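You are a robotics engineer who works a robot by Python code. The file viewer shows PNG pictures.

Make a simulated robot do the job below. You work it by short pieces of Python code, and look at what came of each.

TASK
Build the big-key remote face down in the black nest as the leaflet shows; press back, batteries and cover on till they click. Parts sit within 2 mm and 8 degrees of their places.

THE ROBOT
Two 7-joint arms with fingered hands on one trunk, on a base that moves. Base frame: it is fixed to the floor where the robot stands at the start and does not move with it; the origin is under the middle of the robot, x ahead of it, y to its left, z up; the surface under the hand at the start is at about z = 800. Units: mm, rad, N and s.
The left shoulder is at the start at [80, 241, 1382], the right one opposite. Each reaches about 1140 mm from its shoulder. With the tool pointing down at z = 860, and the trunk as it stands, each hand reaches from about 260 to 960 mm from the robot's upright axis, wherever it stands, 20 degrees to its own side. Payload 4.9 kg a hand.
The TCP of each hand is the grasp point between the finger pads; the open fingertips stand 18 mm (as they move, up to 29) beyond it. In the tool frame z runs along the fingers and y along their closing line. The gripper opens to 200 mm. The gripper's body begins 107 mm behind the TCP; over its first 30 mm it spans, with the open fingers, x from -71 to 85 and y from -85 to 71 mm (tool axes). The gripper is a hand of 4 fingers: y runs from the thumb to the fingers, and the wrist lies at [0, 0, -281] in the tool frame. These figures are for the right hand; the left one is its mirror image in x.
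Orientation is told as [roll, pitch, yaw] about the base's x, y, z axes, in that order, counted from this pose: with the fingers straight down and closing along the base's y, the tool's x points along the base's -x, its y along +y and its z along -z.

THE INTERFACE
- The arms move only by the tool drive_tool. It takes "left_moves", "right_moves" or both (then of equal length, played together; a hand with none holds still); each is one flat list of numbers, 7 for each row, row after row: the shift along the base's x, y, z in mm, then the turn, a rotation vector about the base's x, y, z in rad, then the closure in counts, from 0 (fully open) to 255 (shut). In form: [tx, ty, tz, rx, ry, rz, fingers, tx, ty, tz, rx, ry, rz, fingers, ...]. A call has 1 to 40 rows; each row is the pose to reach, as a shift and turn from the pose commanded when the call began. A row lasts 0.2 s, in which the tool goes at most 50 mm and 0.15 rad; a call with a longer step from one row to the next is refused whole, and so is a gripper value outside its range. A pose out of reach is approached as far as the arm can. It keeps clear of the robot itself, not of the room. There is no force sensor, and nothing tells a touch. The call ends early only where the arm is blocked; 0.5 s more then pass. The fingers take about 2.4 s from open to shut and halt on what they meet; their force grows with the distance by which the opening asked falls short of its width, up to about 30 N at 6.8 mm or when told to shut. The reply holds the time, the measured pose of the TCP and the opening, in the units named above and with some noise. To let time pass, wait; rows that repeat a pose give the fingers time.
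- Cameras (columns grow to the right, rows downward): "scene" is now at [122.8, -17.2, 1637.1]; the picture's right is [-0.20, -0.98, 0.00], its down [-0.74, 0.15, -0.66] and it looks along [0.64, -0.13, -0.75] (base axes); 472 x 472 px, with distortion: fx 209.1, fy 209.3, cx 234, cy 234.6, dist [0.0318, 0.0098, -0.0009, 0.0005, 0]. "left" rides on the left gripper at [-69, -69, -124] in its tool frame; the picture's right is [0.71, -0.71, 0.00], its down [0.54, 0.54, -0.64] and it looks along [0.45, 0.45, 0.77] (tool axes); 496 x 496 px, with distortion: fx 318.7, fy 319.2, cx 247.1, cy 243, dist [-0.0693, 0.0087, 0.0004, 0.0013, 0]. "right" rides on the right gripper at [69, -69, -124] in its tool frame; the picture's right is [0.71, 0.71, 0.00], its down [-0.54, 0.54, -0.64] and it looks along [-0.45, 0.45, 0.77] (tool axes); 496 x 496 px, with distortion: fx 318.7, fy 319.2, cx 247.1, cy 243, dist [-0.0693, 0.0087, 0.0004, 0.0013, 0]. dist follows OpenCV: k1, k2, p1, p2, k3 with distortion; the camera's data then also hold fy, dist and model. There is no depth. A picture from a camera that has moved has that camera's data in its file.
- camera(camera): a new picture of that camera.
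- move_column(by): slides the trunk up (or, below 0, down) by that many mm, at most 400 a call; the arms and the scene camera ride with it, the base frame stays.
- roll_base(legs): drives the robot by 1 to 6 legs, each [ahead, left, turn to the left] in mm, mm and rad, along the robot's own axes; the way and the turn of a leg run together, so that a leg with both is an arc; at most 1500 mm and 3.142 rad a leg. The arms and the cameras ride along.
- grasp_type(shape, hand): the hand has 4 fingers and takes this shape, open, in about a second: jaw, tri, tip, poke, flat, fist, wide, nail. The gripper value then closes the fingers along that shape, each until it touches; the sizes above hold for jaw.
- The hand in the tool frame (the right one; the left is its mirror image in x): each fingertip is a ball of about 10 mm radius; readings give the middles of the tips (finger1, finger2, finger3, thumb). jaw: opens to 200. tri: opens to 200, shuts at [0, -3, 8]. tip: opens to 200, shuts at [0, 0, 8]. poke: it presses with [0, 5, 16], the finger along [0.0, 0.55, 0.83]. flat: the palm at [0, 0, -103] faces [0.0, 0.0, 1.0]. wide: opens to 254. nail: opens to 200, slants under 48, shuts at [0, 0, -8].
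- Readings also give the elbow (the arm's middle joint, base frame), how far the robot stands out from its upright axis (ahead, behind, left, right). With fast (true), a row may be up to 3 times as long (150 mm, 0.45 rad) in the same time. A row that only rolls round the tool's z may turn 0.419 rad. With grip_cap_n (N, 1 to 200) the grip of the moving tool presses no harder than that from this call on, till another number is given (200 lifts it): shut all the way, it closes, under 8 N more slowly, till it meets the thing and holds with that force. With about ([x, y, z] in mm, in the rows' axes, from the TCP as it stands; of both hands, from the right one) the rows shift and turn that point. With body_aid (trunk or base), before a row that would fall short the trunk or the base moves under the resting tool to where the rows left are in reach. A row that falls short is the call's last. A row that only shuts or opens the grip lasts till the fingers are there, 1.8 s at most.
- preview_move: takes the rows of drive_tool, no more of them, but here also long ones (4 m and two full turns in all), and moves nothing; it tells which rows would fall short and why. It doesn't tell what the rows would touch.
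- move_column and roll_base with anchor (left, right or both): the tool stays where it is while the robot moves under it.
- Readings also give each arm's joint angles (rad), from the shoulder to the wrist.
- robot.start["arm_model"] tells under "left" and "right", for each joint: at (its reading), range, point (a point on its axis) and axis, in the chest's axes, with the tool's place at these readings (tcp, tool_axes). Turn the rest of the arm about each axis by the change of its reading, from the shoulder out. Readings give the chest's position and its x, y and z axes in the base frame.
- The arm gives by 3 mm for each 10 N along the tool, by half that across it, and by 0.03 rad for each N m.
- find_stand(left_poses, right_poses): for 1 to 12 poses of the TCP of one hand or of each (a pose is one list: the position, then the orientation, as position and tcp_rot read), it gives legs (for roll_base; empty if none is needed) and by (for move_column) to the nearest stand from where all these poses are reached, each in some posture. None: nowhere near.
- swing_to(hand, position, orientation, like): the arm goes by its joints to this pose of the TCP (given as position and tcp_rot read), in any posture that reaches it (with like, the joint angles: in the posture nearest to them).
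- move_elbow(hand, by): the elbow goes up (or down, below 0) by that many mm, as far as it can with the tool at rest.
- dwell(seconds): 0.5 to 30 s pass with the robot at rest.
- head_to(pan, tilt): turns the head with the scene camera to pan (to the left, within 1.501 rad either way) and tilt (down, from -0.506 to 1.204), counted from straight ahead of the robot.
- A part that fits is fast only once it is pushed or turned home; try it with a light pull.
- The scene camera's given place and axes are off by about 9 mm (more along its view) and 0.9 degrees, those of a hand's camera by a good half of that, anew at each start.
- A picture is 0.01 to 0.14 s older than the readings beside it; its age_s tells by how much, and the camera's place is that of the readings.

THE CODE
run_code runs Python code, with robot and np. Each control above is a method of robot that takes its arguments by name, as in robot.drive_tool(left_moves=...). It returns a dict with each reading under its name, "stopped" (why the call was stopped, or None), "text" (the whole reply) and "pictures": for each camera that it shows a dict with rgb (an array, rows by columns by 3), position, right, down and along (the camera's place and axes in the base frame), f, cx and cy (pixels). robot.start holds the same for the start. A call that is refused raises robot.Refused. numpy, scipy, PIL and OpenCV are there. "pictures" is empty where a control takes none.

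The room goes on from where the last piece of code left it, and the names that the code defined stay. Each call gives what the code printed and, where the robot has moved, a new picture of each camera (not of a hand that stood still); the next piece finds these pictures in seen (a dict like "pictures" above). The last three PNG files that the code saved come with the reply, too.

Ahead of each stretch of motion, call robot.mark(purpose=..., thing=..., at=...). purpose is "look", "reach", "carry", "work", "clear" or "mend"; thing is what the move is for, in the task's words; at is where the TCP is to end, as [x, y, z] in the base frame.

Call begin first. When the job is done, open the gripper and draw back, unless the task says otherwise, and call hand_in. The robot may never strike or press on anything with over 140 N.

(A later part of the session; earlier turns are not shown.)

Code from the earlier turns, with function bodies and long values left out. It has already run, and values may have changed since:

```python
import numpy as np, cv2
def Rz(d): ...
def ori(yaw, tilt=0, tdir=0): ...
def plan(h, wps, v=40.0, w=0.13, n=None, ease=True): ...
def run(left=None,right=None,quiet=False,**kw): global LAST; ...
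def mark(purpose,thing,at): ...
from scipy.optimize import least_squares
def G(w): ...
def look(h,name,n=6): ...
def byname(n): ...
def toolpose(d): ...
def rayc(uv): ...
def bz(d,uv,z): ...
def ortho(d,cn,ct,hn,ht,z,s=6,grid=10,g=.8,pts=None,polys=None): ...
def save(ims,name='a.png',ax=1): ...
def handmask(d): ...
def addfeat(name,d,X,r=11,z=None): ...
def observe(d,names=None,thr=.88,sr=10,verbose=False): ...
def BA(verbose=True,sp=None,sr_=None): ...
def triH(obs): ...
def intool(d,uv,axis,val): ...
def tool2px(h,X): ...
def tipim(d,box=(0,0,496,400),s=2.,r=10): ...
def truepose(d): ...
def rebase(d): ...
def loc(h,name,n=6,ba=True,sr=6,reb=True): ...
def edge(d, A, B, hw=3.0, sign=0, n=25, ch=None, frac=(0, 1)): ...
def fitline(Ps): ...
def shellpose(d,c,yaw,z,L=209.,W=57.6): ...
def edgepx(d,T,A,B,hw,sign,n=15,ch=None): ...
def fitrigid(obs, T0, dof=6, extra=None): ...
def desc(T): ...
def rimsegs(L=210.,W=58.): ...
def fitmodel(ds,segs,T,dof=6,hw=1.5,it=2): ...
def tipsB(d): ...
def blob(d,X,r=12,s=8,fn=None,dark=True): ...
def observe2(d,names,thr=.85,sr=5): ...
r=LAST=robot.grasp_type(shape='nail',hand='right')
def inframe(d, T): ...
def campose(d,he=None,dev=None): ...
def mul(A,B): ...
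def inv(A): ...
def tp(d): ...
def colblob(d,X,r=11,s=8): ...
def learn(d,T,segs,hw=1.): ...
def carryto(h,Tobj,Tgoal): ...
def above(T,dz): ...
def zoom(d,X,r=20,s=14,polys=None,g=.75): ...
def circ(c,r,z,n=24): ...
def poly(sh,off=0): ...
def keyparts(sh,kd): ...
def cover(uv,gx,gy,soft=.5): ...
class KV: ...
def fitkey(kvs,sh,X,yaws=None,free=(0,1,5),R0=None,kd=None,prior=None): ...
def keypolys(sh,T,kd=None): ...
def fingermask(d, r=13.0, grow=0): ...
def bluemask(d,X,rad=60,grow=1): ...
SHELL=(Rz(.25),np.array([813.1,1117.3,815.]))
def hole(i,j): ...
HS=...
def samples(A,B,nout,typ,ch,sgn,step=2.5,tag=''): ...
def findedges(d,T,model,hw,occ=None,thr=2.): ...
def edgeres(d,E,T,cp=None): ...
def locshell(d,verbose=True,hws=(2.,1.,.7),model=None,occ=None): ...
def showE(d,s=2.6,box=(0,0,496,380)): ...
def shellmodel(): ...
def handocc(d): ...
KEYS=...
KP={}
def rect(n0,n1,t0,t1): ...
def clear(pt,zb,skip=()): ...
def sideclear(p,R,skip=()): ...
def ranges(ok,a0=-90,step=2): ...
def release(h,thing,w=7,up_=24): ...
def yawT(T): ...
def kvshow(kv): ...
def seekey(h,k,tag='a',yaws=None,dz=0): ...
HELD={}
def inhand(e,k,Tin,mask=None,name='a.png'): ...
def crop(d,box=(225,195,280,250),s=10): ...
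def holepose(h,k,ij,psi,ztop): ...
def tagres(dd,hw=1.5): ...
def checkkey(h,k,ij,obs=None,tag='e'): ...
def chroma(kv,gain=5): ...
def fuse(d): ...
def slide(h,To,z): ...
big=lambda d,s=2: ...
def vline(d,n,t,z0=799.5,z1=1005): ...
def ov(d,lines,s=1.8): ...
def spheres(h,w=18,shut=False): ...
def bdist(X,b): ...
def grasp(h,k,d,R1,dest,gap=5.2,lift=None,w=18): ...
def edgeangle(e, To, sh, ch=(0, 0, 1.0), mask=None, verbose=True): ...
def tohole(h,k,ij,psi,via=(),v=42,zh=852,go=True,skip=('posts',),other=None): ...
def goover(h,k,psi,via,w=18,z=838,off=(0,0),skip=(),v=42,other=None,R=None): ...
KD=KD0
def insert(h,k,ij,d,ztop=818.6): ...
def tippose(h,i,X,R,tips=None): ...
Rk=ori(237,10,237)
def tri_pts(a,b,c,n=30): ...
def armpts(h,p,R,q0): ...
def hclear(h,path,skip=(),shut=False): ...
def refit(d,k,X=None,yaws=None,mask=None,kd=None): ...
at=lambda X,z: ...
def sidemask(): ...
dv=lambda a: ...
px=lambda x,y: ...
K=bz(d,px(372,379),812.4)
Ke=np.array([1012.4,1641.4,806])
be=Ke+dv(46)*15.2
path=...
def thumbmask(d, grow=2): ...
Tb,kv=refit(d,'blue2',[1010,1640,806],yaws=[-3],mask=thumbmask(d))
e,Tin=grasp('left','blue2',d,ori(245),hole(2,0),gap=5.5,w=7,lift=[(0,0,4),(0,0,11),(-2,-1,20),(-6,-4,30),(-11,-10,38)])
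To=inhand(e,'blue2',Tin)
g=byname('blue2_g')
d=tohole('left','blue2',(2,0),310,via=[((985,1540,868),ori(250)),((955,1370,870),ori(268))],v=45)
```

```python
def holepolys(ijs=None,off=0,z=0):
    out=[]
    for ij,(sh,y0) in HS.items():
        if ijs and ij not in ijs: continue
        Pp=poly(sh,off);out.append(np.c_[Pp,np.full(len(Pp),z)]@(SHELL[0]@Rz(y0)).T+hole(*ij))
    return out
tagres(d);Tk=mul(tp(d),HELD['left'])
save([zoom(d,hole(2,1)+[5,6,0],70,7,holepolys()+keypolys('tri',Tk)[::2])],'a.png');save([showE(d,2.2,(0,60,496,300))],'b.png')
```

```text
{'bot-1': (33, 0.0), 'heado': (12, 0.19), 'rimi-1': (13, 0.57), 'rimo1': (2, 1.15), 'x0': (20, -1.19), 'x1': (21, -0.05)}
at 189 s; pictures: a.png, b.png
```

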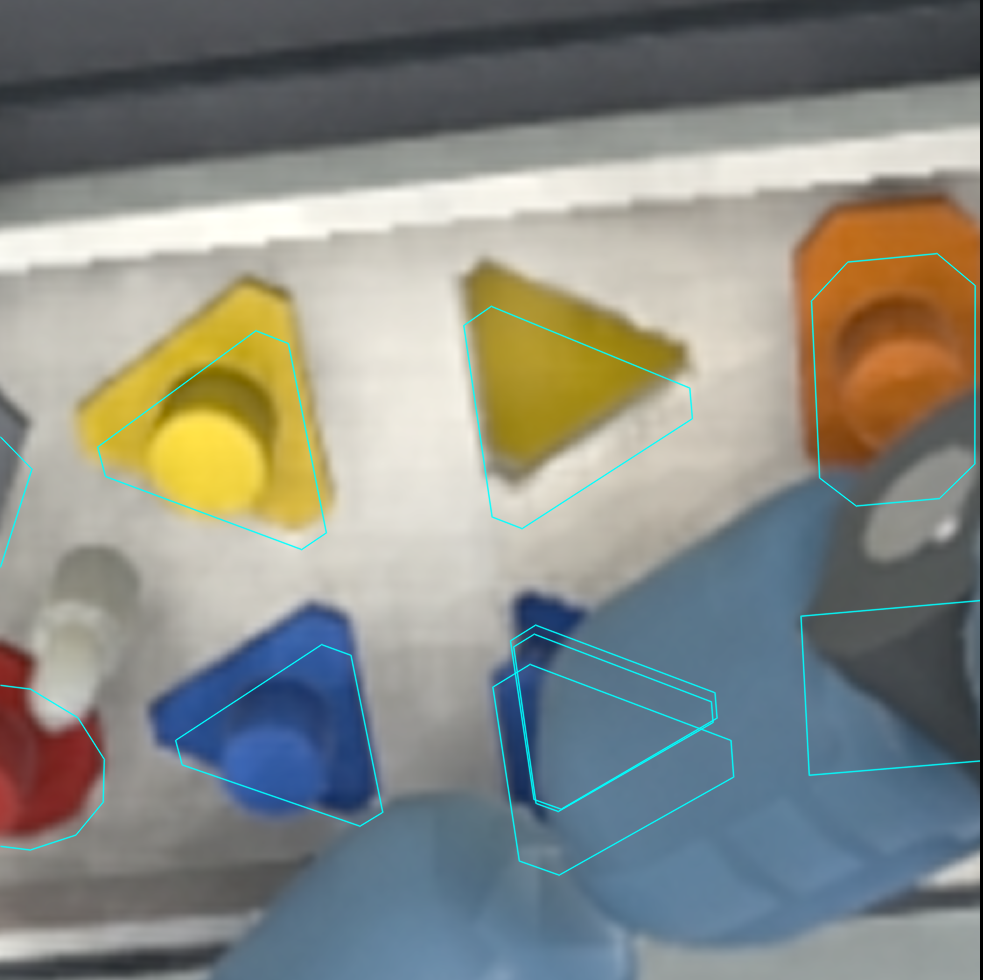

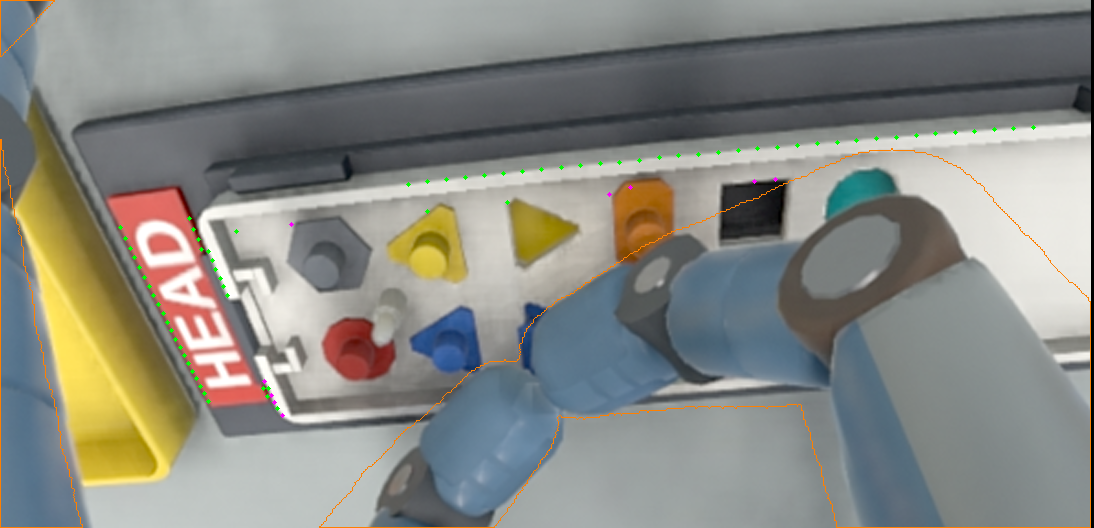

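```python
def locshell(d,verbose=True,hws=(1.5,1.,.7),model=None,occ=None,span=2.4):
    model=model or shellmodel();fuse(d);d0=d['dev'].copy();sc=np.r_[1,1,1,.003,.003,.003];pw=np.r_[[1/.9]*3,[1/np.radians(.12)]*3];occ=handocc(d) if occ is None else occ
    cand=[]
    for a in (-span,-span/2,0,span/2,span):
        for b in (-span,-span/2,0,span/2,span):
            d['dev']=d0+np.r_[a,b,0,0,0,0];E=findedges(d,SHELL,model,.8,occ);cand.append((sum(min(x[5],8) for x in E),a,b))
    cand.sort(reverse=True);best=None
    for _,a,b in cand[:3]:
        d['dev']=d0+np.r_[a,b,0,0,0,0]
        for hw in hws:
            E=findedges(d,SHELL,model,hw,occ)
            if len(E)<8: break
            X=np.array([x[0] for x in E])@SHELL[0].T+SHELL[1];e=np.array([x[1] for x in E])@SHELL[0].T;vc=rayc(np.array([x[3] for x in E]));vc/=np.linalg.norm(vc,axis=1,keepdims=True)
            def f(x):
                c,Rr=campose(d,dev=x*sc);nn=np.cross(X-c,e);nn/=np.linalg.norm(nn,axis=1,keepdims=True);r_=((vc@Rr.T)*nn).sum(1)*319/.5
                return np.r_[np.sign(r_)*np.sqrt(.4*np.log1p(r_*r_/.4)),(x*sc-d0)*pw]
            s=least_squares(f,d['dev']/sc);d['dev']=s.x*sc
        if len(E)<8: continue
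        r_=edgeres(d,E,SHELL);n=(np.abs(r_)<.5).sum()
        if best is None or n>best[0]: best=(n,d['dev'].copy(),E,r_)
    if best is None: d['dev']=d0;print('few edges');return d
    d['dev']=best[1];d['E']=best[2]
    if verbose: print(d['name'],'edges',len(best[2]),'good',best[0],'med px %.2f'%np.median(np.abs(best[3])),'corr',(d['dev']-d0)*[1,1,1,57.3,57.3,57.3])
    return d
import time;t0=time.time();locshell(d);print(time.time()-t0);tagres(d);Tk=mul(tp(d),HELD['left']);print('key',desc(Tk),'off',Tk[1]-hole(2,0))
save([zoom(d,hole(2,1)+[5,6,0],70,7,holepolys()+keypolys('tri',Tk)[::2])],'a.png')
```

```text
blue2_c edges 134 good 125 med px 0.16 corr [-0.74  2.15 -0.42 -0.12 -0.02  0.11]
2.2406489849090576
    {'bot-1': (33, -0.09), 'h_sq': (4, -0.06), 'h_tri': (5, -0.1), 'heado': (12, 0.29), 'rimi-1': (36, -0.09), 'rimo1': (7, 0.04), 'x0': (17, -1.19), 'x1': (21, -0.02), 'y0': (7, -0.65), 'y1': (7, 0.7)}
key pos [ 847.5  1131.29  824.38] roll 0.13 pitch 0.38 yaw 60.03 off [-0.04  1.34  9.38]
at 189 s; pictures: a.png
```

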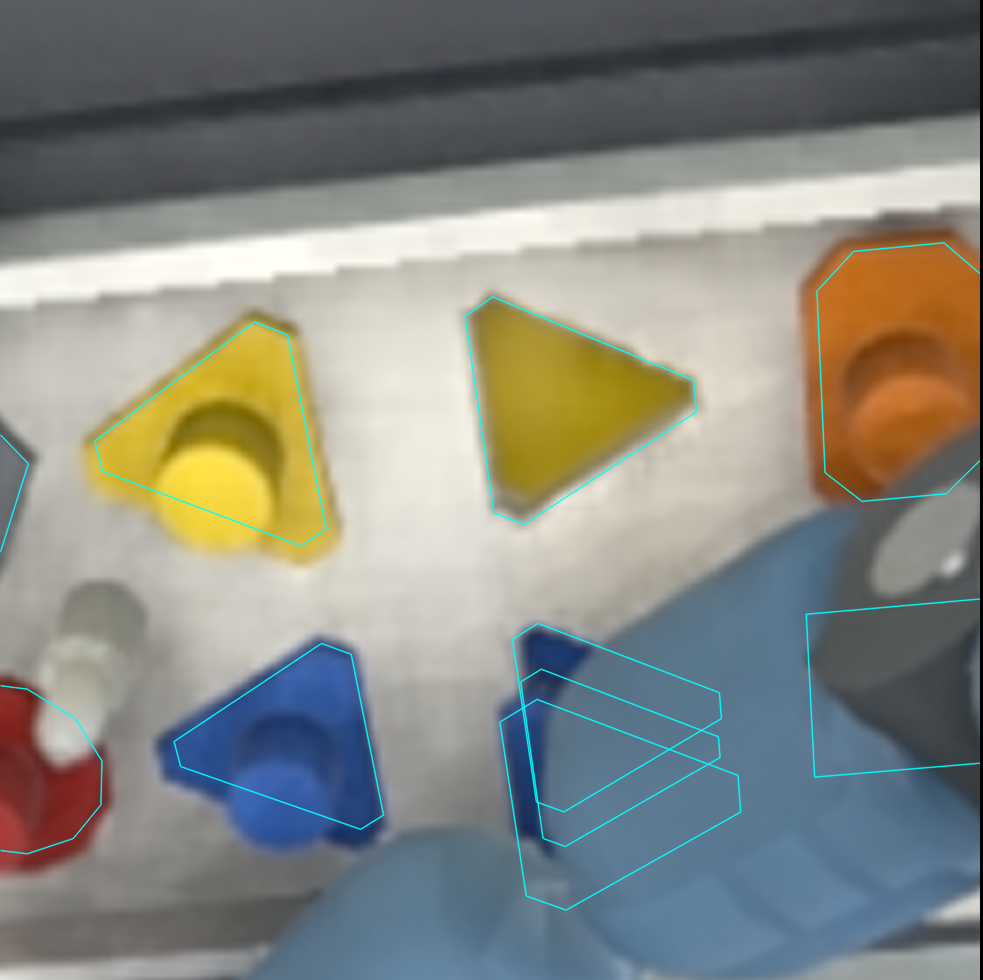

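```python
HELD['left']=(HELD['left'][0],HELD['left'][1]+[-.1,-.1,.4])
e=insert('left','blue2',(2,0),d,ztop=818.8)
save([zoom(e,hole(2,1)+[5,6,0],60,6,holepolys())],'b.png')
```

```text
rebase left [ 847.57 1130.7   830.18] shift [-0.02  1.37 -1.11] [-0.27  0.3  -0.22]
left pos [ 849.2  1127.17  827.1 ] err [ 1.6  -2.3   2.21] rerr [0.54 0.12 0.15] yaw -50.3 w 0.4 q [ 0.83  1.16 -1.97  2.05  1.01 -1.45  2.03] elb [ 716. 1514. 1184.]
t 190.4 stopped None {"left joints allow a turn about the tool's z of": [5.411, -1.571]}
blue2_d edges 121 good 108 med px 0.16 corr [-1.11  1.75 -0.09 -0.12 -0.04  0.13]
key pos [ 847.7  1130.22  819.13] roll 0.20 pitch -0.26 yaw 60.53 off [0.16 0.27 4.13] [[-120.6, -0.9, 3.3], [0.2, 10.1, -8.1], [132.3, 0.1, -2.1], [0.0, -9.8, -6.9]]
at 190 s; pictures: scene, left, a.png, b.png
```

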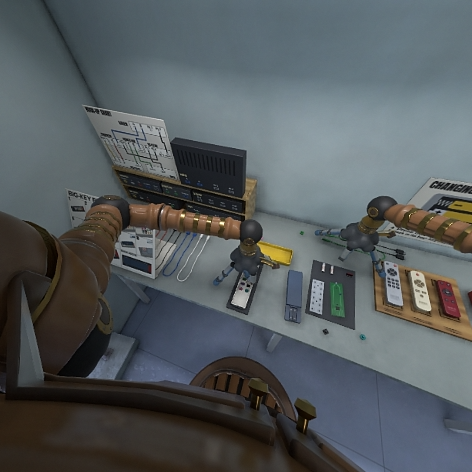

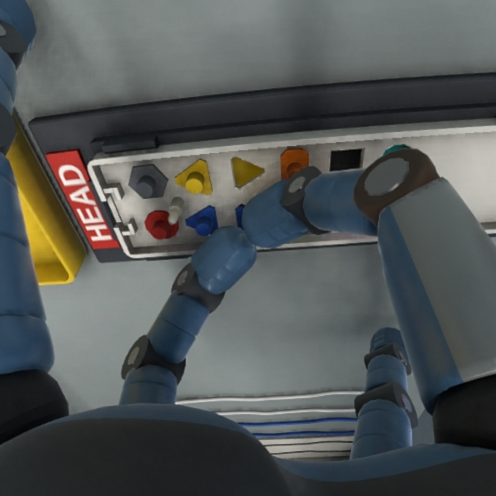

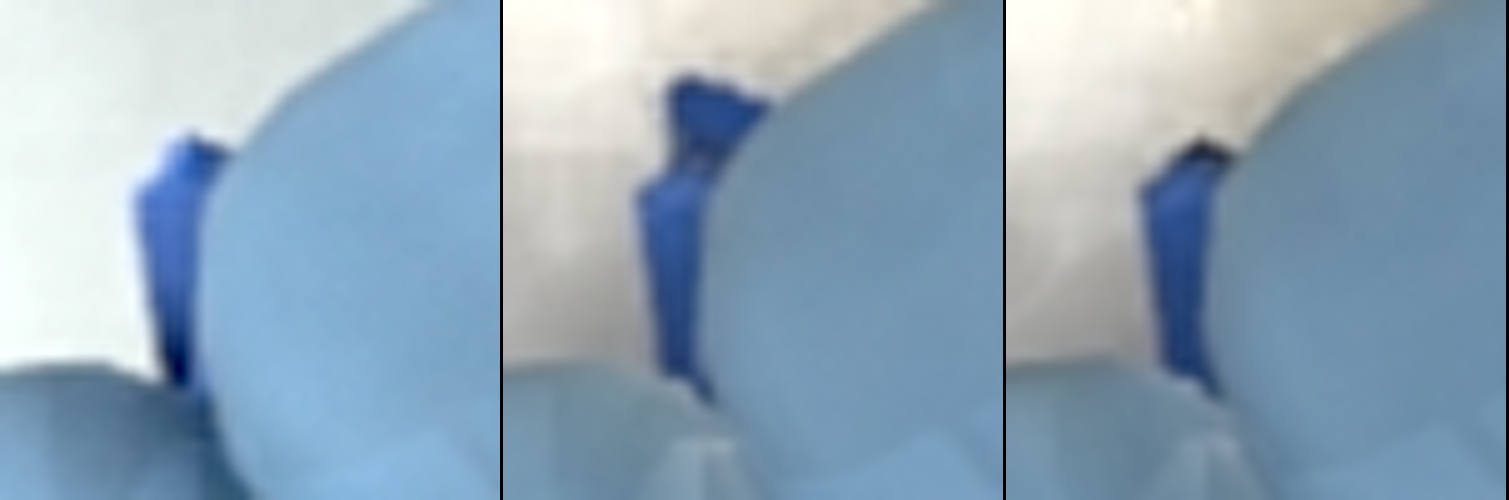

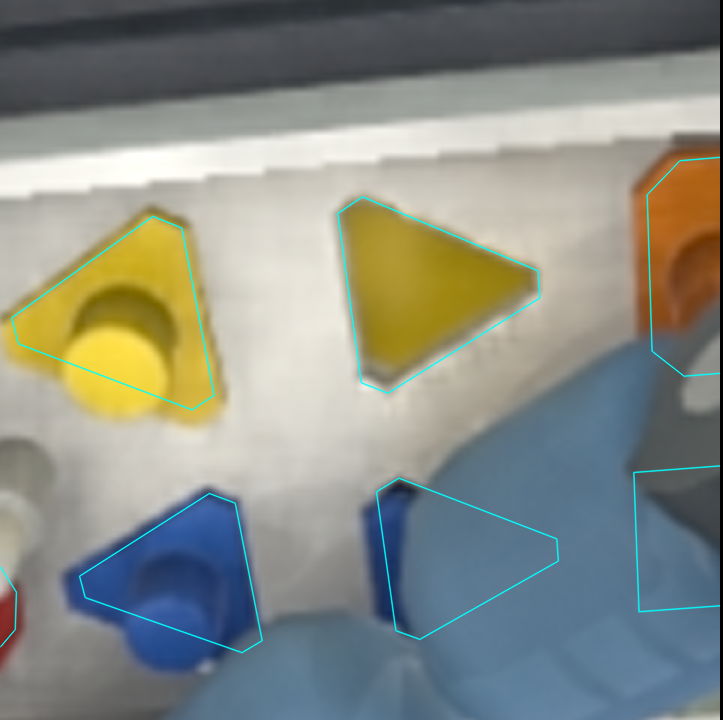

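```python
release('left','blue key');d=checkkey('left','blue2',(2,0));rebase(d)
```

```text
blue2_e edges 165 good 143 med px 0.19 corr [-0.33  1.02 -0.37 -0.09 -0.01  0.06]
rebase left [ 847.83 1130.19  849.48] shift [0.23 0.72 0.59] [ 0.38 -0.02  0.24]
at 193 s; pictures: scene, left, a.png
```

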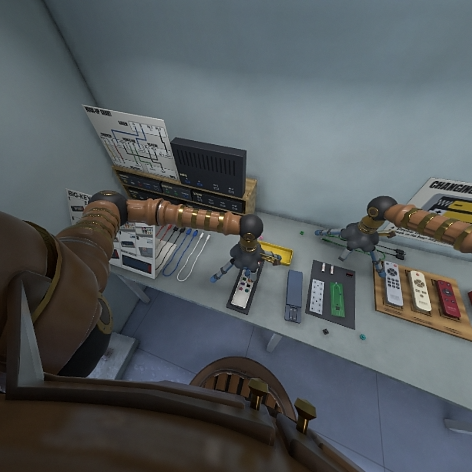

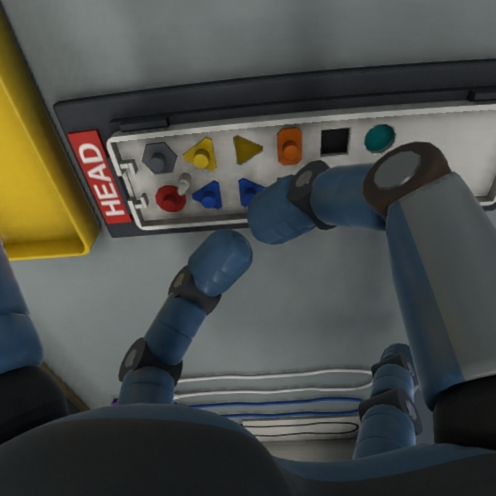

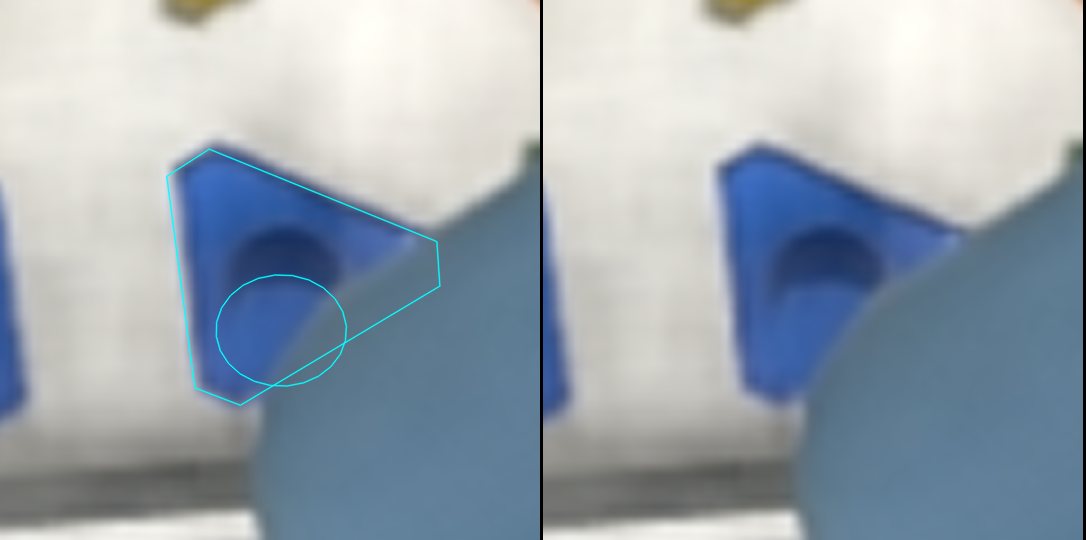

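```python
Rk=ori(228,10,228);Xp=KP['purple'][1];tgt=np.array([1011.5,1417.5,806]);u=Xp-tgt;u/=np.linalg.norm(u);print(np.degrees(np.arctan2(u[1],u[0])))
tips=np.array(LAST['left_fingertips']);print(tips);tips[2]=[145.5,0.3,-13.1]
ph=at(Xp+u*21,834);print(ph)
pl=plan('left',[((870,1175,866),ori(290),G(7)),((935,1290,868),ori(240,6,232),G(7)),(ph,Rk,G(7))],v=45)
print(len(pl),hclear('left',pl),hclear('left',[(at(Xp+u*s_,811.8),Rk,G(7)) for s_ in (21,0,-18)]))
assert min(x[0] for x in hclear('left',pl).values())>6
mark('reach','purple key',ph-[0,0,22]);run(left=pl+pl[-1:],grip_cap_n=10)
d=look('left','purple_r0');fuse(d);Xt=tp(d)[0]@d['tips'][2]+tp(d)[1];print(Xt,d['tips'][2])
Tp,kv=refit(d,'purple',yaws=[24],mask=sidemask(),kd=dict(KD,of=1.2));save([zoom(d,Tp[1],40,8,keypolys('obl',Tp)),kvshow(kv)],'a.png')
```

```text
20.70067075135507
[[-145.2   -0.1  -12.3]
 [   0.1   12.7   -7.9]
 [ 142.3   -0.4   -9.9]
 [   0.4  -13.    -7.1]]
[ 963.96 1328.45  846.36]
13 {'tray': (34.1, 0), 'posts': (20.2, 0), 'plugs': (38.4, 10), 'shelf': (19.3, 12), 'tv': (53.3, 12)} {'shelf': (19.3, 0), 'tv': (58.6, 0), 'plugs': (5.0, 2)}
left pos [ 964.61 1326.5   846.5 ] err [ 0.65 -1.95  0.14] rerr [-0.28  0.25 -0.1 ] yaw -132.1 w 6.5 q [ 1.    1.4  -1.96  1.66  1.54 -1.21 -0.07] elb [ 681. 1590. 1284.]
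t 195.8 stopped None {"left joints allow a turn about the tool's z of": [2.793, -3.142]}
[1060.86 1433.06  830.  ] [143.9   0.3 -10.9]
purple pos [1042.26 1429.06  806.  ] roll 0.00 pitch 0.00 yaw 22.59 rms 2.6
at 196 s; pictures: scene, left, a.png
```

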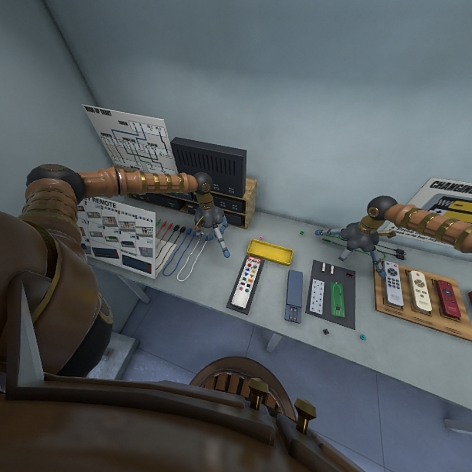

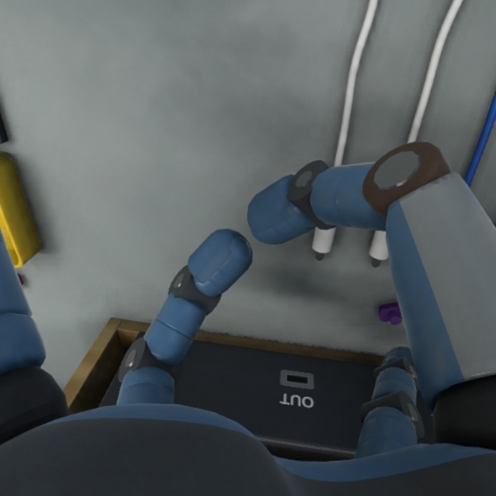

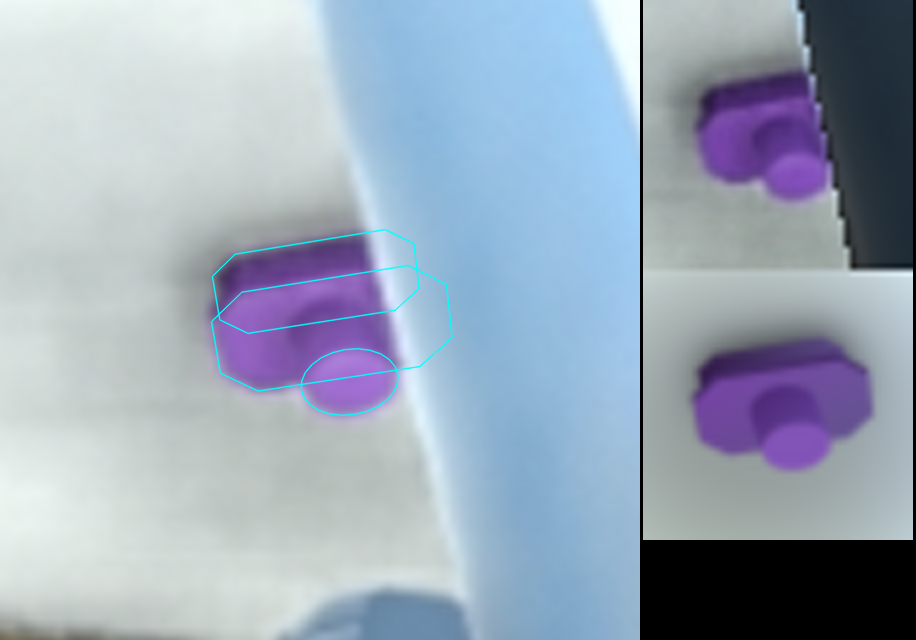

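```python
KP['purple']=Tp;rebase(d);tips=d['tips'].copy();u=dv(22);b0=Tp[1]+u*21
mark('work','purple key',at(tgt+u*15,811.8))
path=[(at(b0,z),Rk,G(7)) for z in (823,815.5)]+[(at(b0-u*s_,812),Rk,G(7)) for s_ in (1,5,11,17,22,24)]
print(hclear('left',path));run(left=path)
d=look('left','purple_r1');fuse(d);Xt=tp(d)[0]@d['tips'][2]+tp(d)[1];print(Xt,d['tips'][2])
T1,kv=refit(d,'purple',np.r_[(Xt-u*15)[:2],806],yaws=[22,10,34],mask=sidemask(),kd=dict(KD,of=1.2))
print('key-tip',T1[1]-Xt,np.degrees(np.arctan2(*(Xt-T1[1])[1::-1])))
save([zoom(d,T1[1],40,8,keypolys('obl',T1)),kvshow(kv)],'a.png')
```

```text
rebase left [ 964.36 1326.83  845.13] shift [ 0.4  -1.62 -1.24] [-0.27  0.22 -0.13]
{'shelf': (17.9, 1), 'tv': (54.7, 0), 'plugs': (19.6, 7)}
left pos [ 942.88 1320.07  829.  ] err [-0.28 -1.35  2.75] rerr [-0.08 -0.31 -0.17] yaw -132.2 w 6.5 q [ 1.03  1.37 -1.99  1.71  1.48 -1.18 -0.03] elb [ 672. 1596. 1272.]
t 197.6 stopped None {"left joints allow a turn about the tool's z of": [2.967, -3.491]}
[1039.93 1427.26  813.22] [143.9   0.3 -10.9]
purple pos [1026.21 1424.44  806.  ] roll 0.00 pitch 0.00 yaw 22.60 rms 4.7
key-tip [-13.71  -2.82  -7.22] 11.635428378819189
at 198 s; pictures: scene, left, a.png
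```

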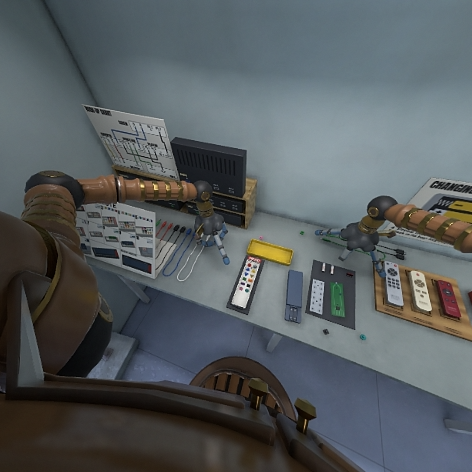

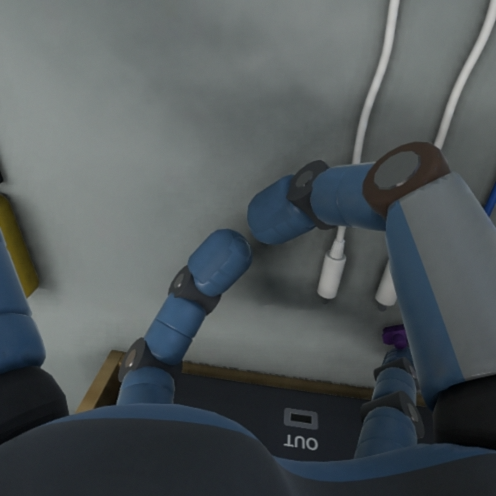

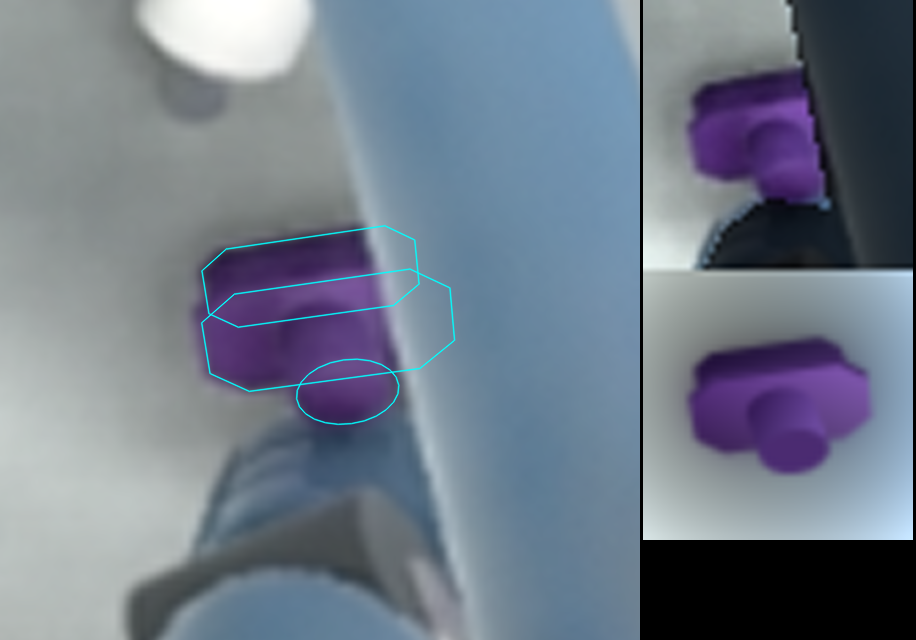

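```python
rebase(d);K=T1[1];Ke=np.array([1011.5,1418,806]);be=Ke+dv(23)*14
path=[(at(K+dv(22)*15,812.3),Rk,G(7)),(at(K+dv(24)*10,812.3),Rk,G(7)),(at(be+dv(23)*6,812.3),Rk,G(7)),(at(be+dv(23)*1.5,812.3),Rk,G(7)),(at(be,812.3),Rk,G(7)),(at(be,812.3),Rk,G(7)),(at(be+dv(25)*4,819),Rk,G(7)),(at(be+dv(30)*8,831),Rk,G(7))]
run(left=path,quiet=True)
KP['purple']=(Rz(22),Ke)
goover('left','purple',295,[((965,1365,855),ori(258,4,240))],w=7,off=(-3,0),z=840)
d=look('left','purple_a');fuse(d)
Tp,kv=refit(d,'purple',yaws=[22,10,34],mask=thumbmask(d),kd=dict(KD,of=1.2));save([zoom(d,Tp[1],40,8,keypolys('obl',Tp,dict(KD,of=1.2))),kvshow(kv)],'a.png')
```

```text
rebase left [ 943.38 1320.92  827.19] shift [ 0.21 -0.5   0.93] [-0.12 -0.31 -0.09]
11 {'shelf': (9.5, 10), 'plugs': (21.4, 0), 'tv': (22.1, 10), 'leafbase': (58.9, 10)}
left pos [1007.79 1417.35  841.4 ] err [-0.71 -0.65  1.4 ] rerr [-0.01  0.44  0.22] yaw -64.8 w 6.5 q [ 1.05  1.38 -1.94  1.58  1.37 -1.21  1.04] elb [ 665. 1599. 1279.]
t 202.9 stopped None {"left joints allow a turn about the tool's z of": [4.014, -2.618]}
purple pos [1010.75 1416.24  806.  ] roll 0.00 pitch 0.00 yaw 21.99 rms 11.4
at 203 s; pictures: scene, left, a.png
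```

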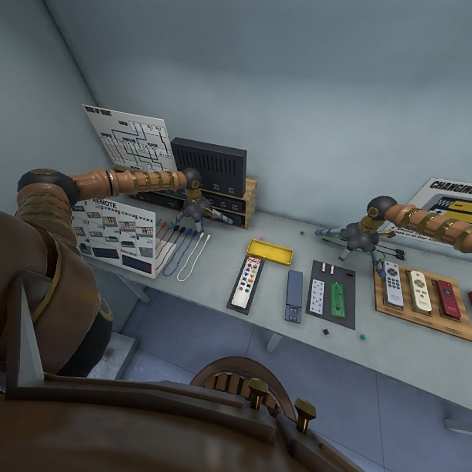

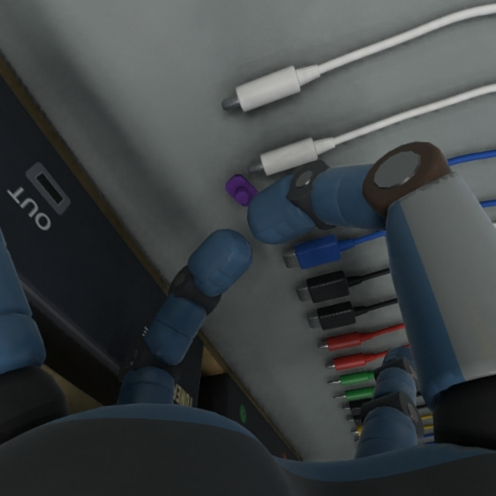

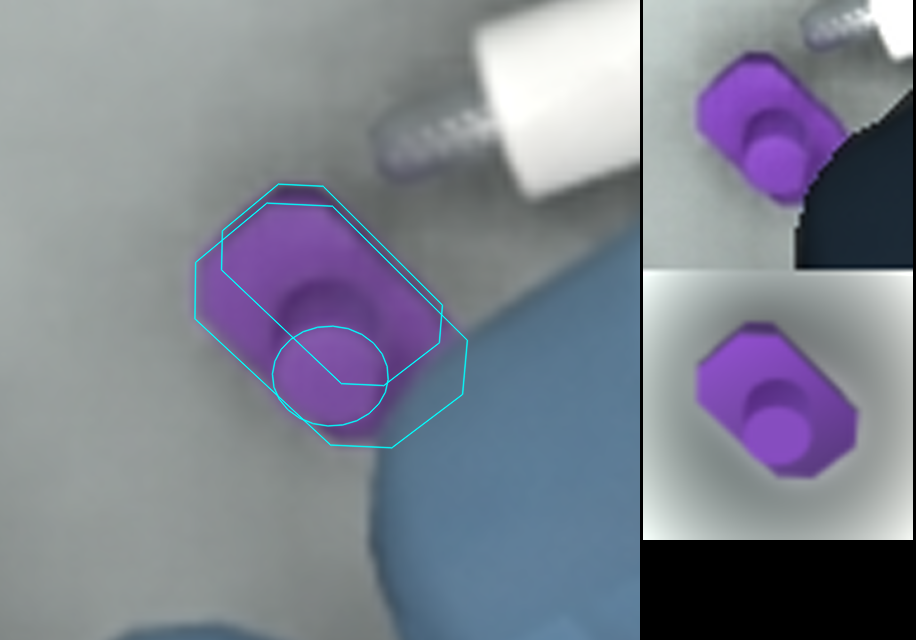

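```python
KP['purple']=Tp;dpur=d
mark('reach','yellow key',KP['yel'][1]+[0,0,5])
d,T=seekey('right','yel',yaws=[64]);save([zoom(d,T[1],30,9,keypolys('tri',T))],'b.png')
assert np.linalg.norm(T[1]-[1077,746.7,806])<4
print(sideclear(T[1]+[0,0,5],ori(64),('k_yel',)))
e,Tin=grasp('right','yel',d,ori(64),hole(2,1),gap=5.5,w=18)
To=inhand(e,'yel',Tin);g=byname('yel_g');print(g['p'],toolpose(g)[0],g['cp']);edgeangle(e,To,'tri',mask=bluemask(e,None))
```

```text
yel pos [1076.73  747.06  806.  ] roll 0.00 pitch 0.00 yaw 64.24 rms 6.7 tool [1076.8   746.77  840.38]
(1.0296630859375, 'wood')
rebase right [1076.8   746.77  840.38] shift [-0.2   0.07  0.38] [ 0.54  0.   -0.11]
right pos [1077.65  746.85  841.3 ] err [ 0.91 -0.21  0.5 ] rerr [-0.2  -0.03 -0.04] yaw 64.0 w 0.2 q [ 0.72  1.38 -1.92  1.44  1.41 -1.21 -1.89] elb [ 772.  505. 1281.]
t 207.3 stopped None {"right joints allow a turn about the tool's z of": [5.411, -1.047]}
[[127.0, 0.4, 1.9], [1.4, 9.9, -7.1], [-122.2, -0.2, 4.0], [-0.1, -9.6, -7.2]]
expected in hand [0.3  0.65 6.03]
in hand [1.06 0.19 6.04] turned by 5.0 rms 1.6 tips mid 0.2
[1076.47  747.17  813.1 ] [1078.5   747.13  811.86] [1076.73  747.06  810.8 ]
side 2 len 6.9 off 0.74 turn -4.7 res 0.210
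at 207 s; pictures: scene, right, b.png, a.png
```

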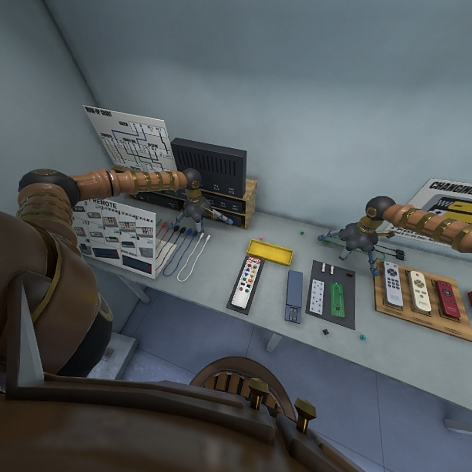

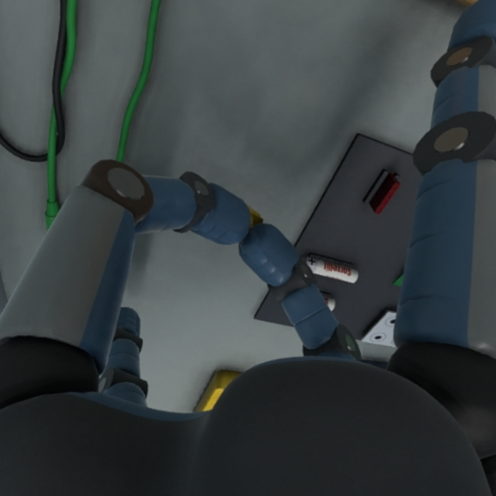

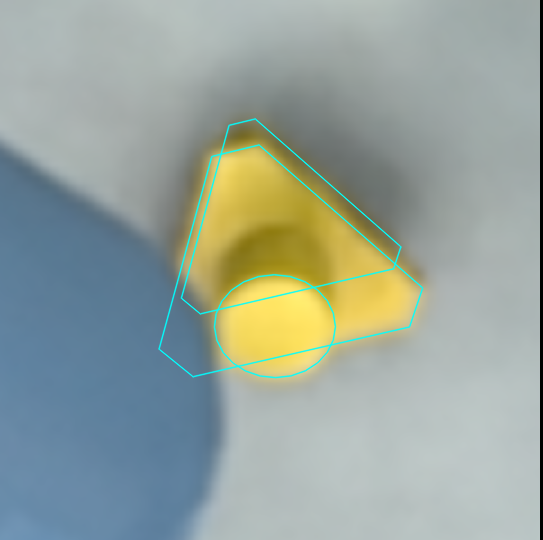

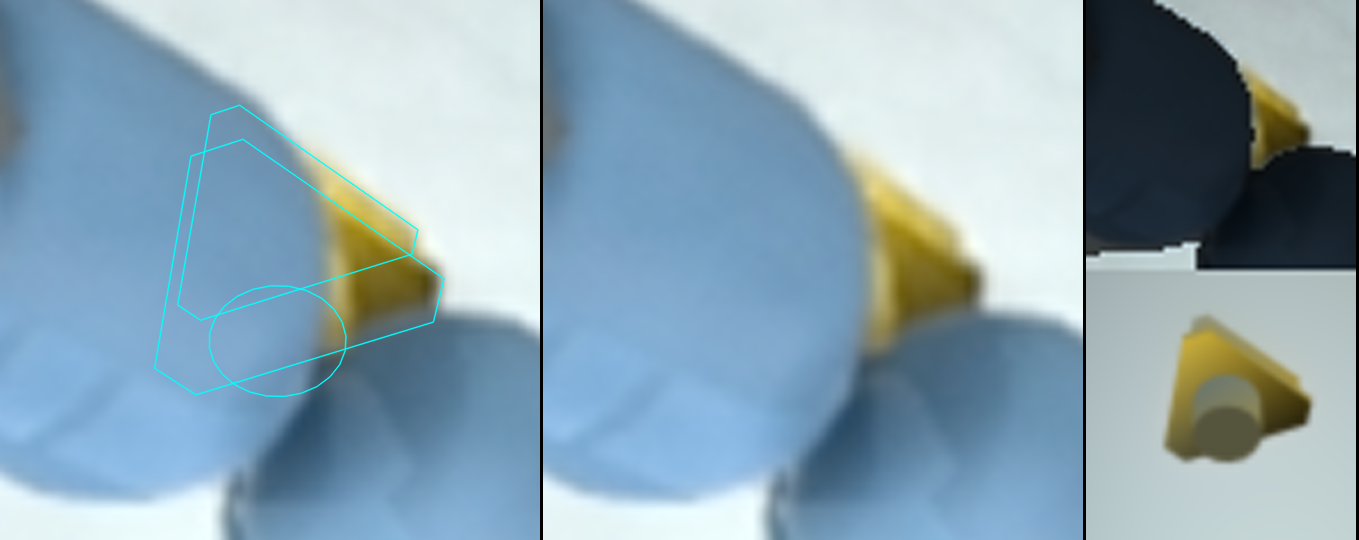

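```python
def held_view(ds,To,sh,c=(0,0),hw=12,s=22,kd=None,name='a.png'):
    ims=[]
    for x in ds:
        Tk=mul(tp(x),To);ims.append(ortho(inframe(x,Tk),c[0],c[1],hw,hw,0,s,5,polys=keypolys(sh,(np.eye(3),np.zeros(3)),kd)))
    save(ims,name)
T0=(Tin[0],np.array([.8,.3,6.2]));held_view([g,e],T0,'tri')
save([crop(g,(235,195,275,235),14),crop(e,(235,195,275,235),14)],'b.png')
```

```text
at 207 s; pictures: a.png, b.png
```

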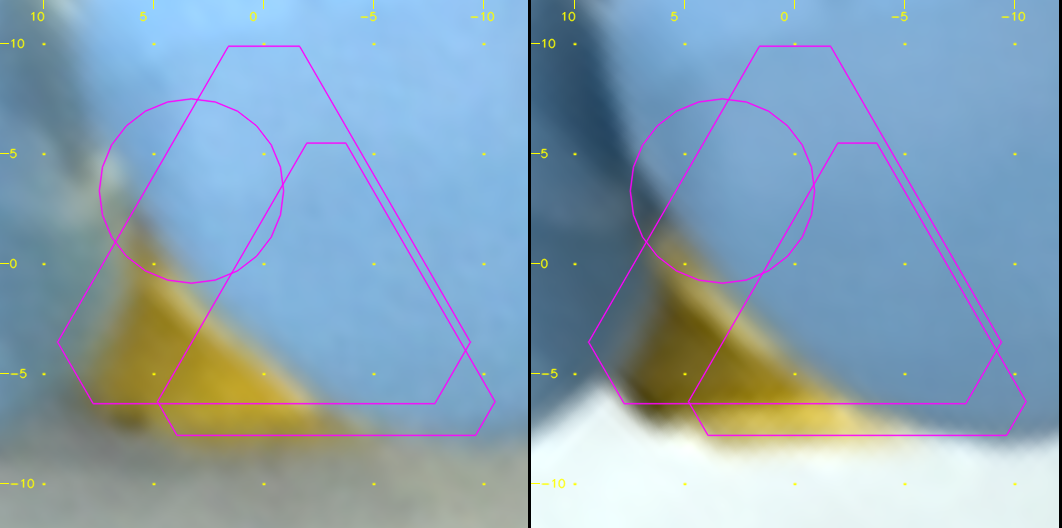

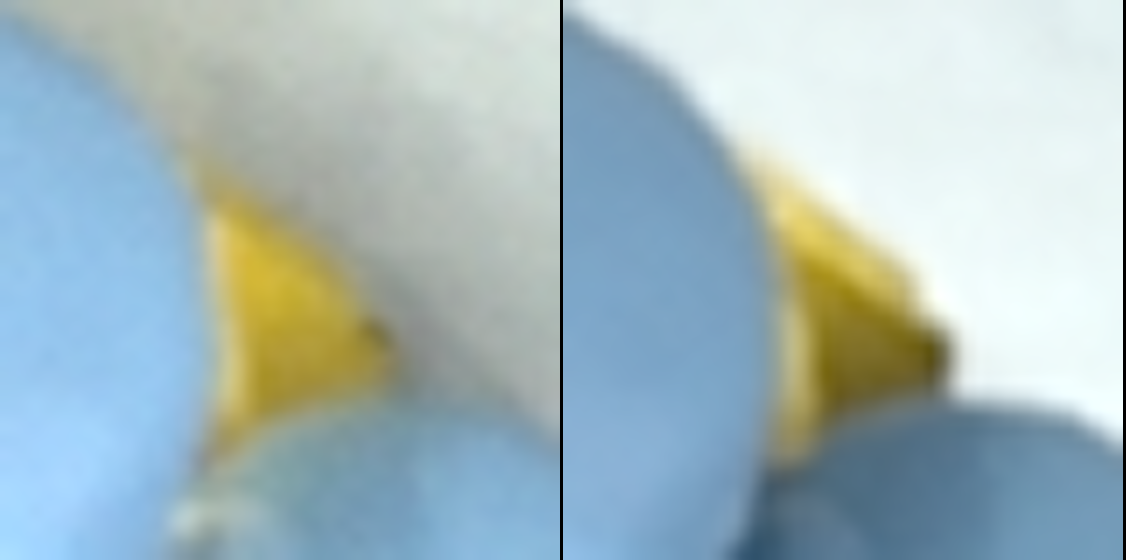

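```python
HELD['right']=(Tin[0],np.array([.8,.3,6.7])+Tin[0]@[-.18,-.55,0]);print(HELD['right'][1]);rebase(e)
def ovh(d,ij,h=None,k=None,name='b.png'):
    ex=keypolys(KEYS[k][0],mul(tp(d),HELD[h]))[::2] if k else []
    save([zoom(d,hole(*ij),70,6,holepolys()+ex)],name)
d=tohole('right','yel',(2,1),60,via=[((1040,810,860),ori(63))]);ovh(d,(2,1),'right','yel')
```

```text
[ 0.98 -0.25  6.7 ]
rebase right [1077.39  747.3   840.26] shift [ 0.66  0.24 -0.54] [-0.2   0.02 -0.1 ]
goal [ 847.97 1106.03  832.19] yaw 59.8 side (49.18599960678037, 'back')
13 {'remotes': (26.1, 0), 'tray': (18.8, 8)}
right pos [ 847.2  1106.33  833.  ] err [-0.77  0.3   0.81] rerr [ 0.02  0.03 -0.09] yaw 59.7 w 0.3 q [ 0.21  1.26 -1.9   1.76  1.2  -1.34 -0.96] elb [ 839.  710. 1233.]
t 211.0 stopped None {"right joints allow a turn about the tool's z of": [4.538, -2.094]}
yel_c edges 127 good 114 med px 0.12 corr [-0.39  0.08  0.25  0.    0.03 -0.05]
key pos [ 847.04 1105.3   826.38] roll 0.09 pitch -0.02 yaw 60.16 off [-0.62  0.35 11.38]
at 211 s; pictures: scene, right, a.png, b.png
```

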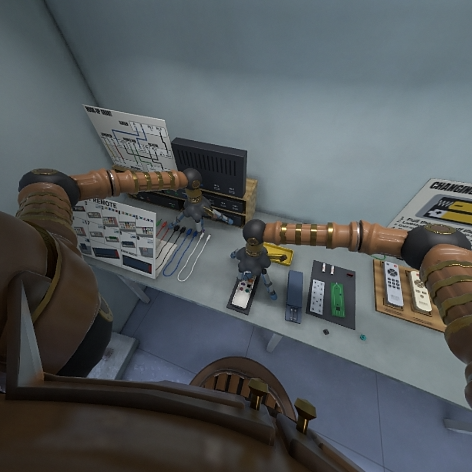

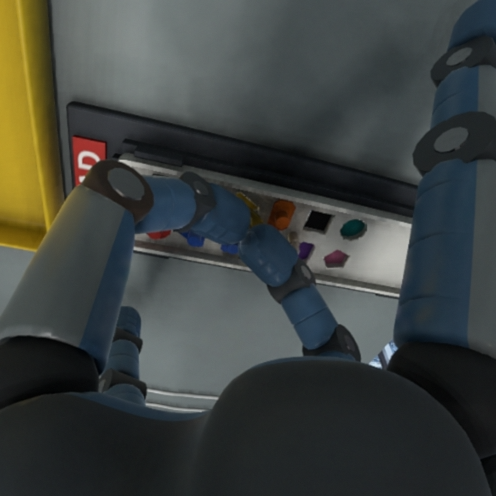

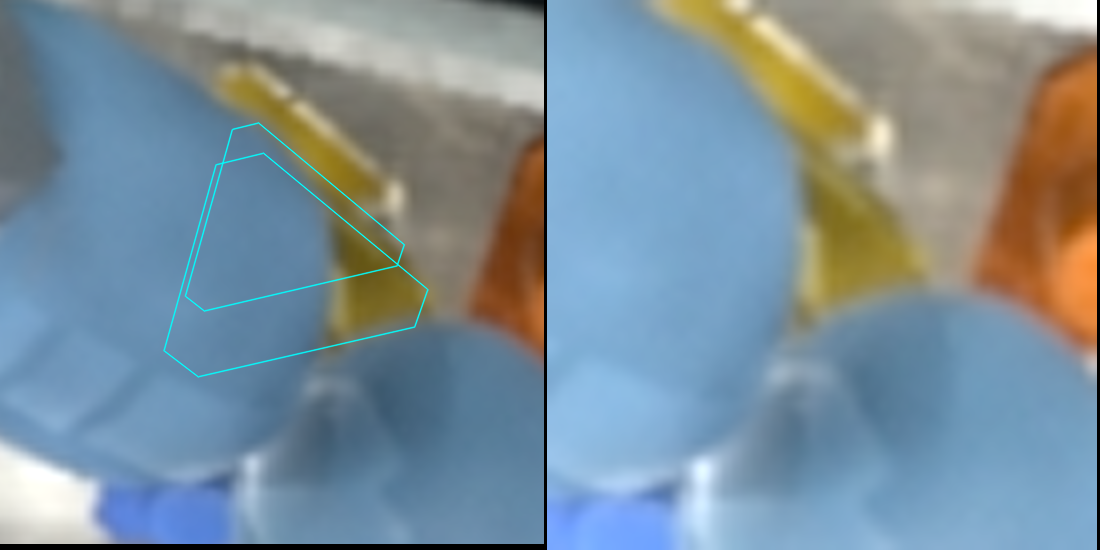

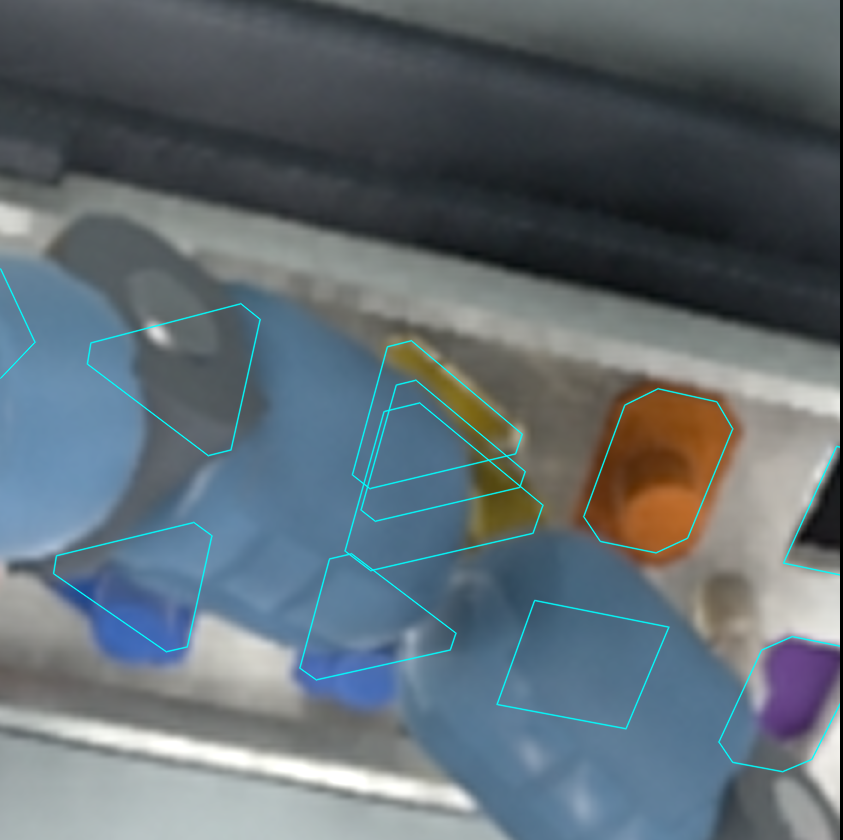

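```python
print(e['tips'],d['tips']);held_view([e,d],HELD['right'],'tri')
save([crop(e,(235,195,275,235),14),crop(d,(235,195,275,235),14)],'b.png')
edgeangle(d,HELD['right'],'tri',ch=(-.3,-.3,1),mask=bluemask(d,None))
```

```text
[[ 127.     0.4    1.9]
 [   1.4    9.9   -7.1]
 [-122.2   -0.2    4. ]
 [  -0.1   -9.6   -7.2]] [[ 127.     0.4    1.9]
 [  -0.4   10.    -7.8]
 [-121.     0.     4.1]
 [  -0.1   -9.6   -7.2]]
side 2 len 6.9 off 0.61 turn -3.1 res 0.325
at 211 s; pictures: a.png, b.png
```

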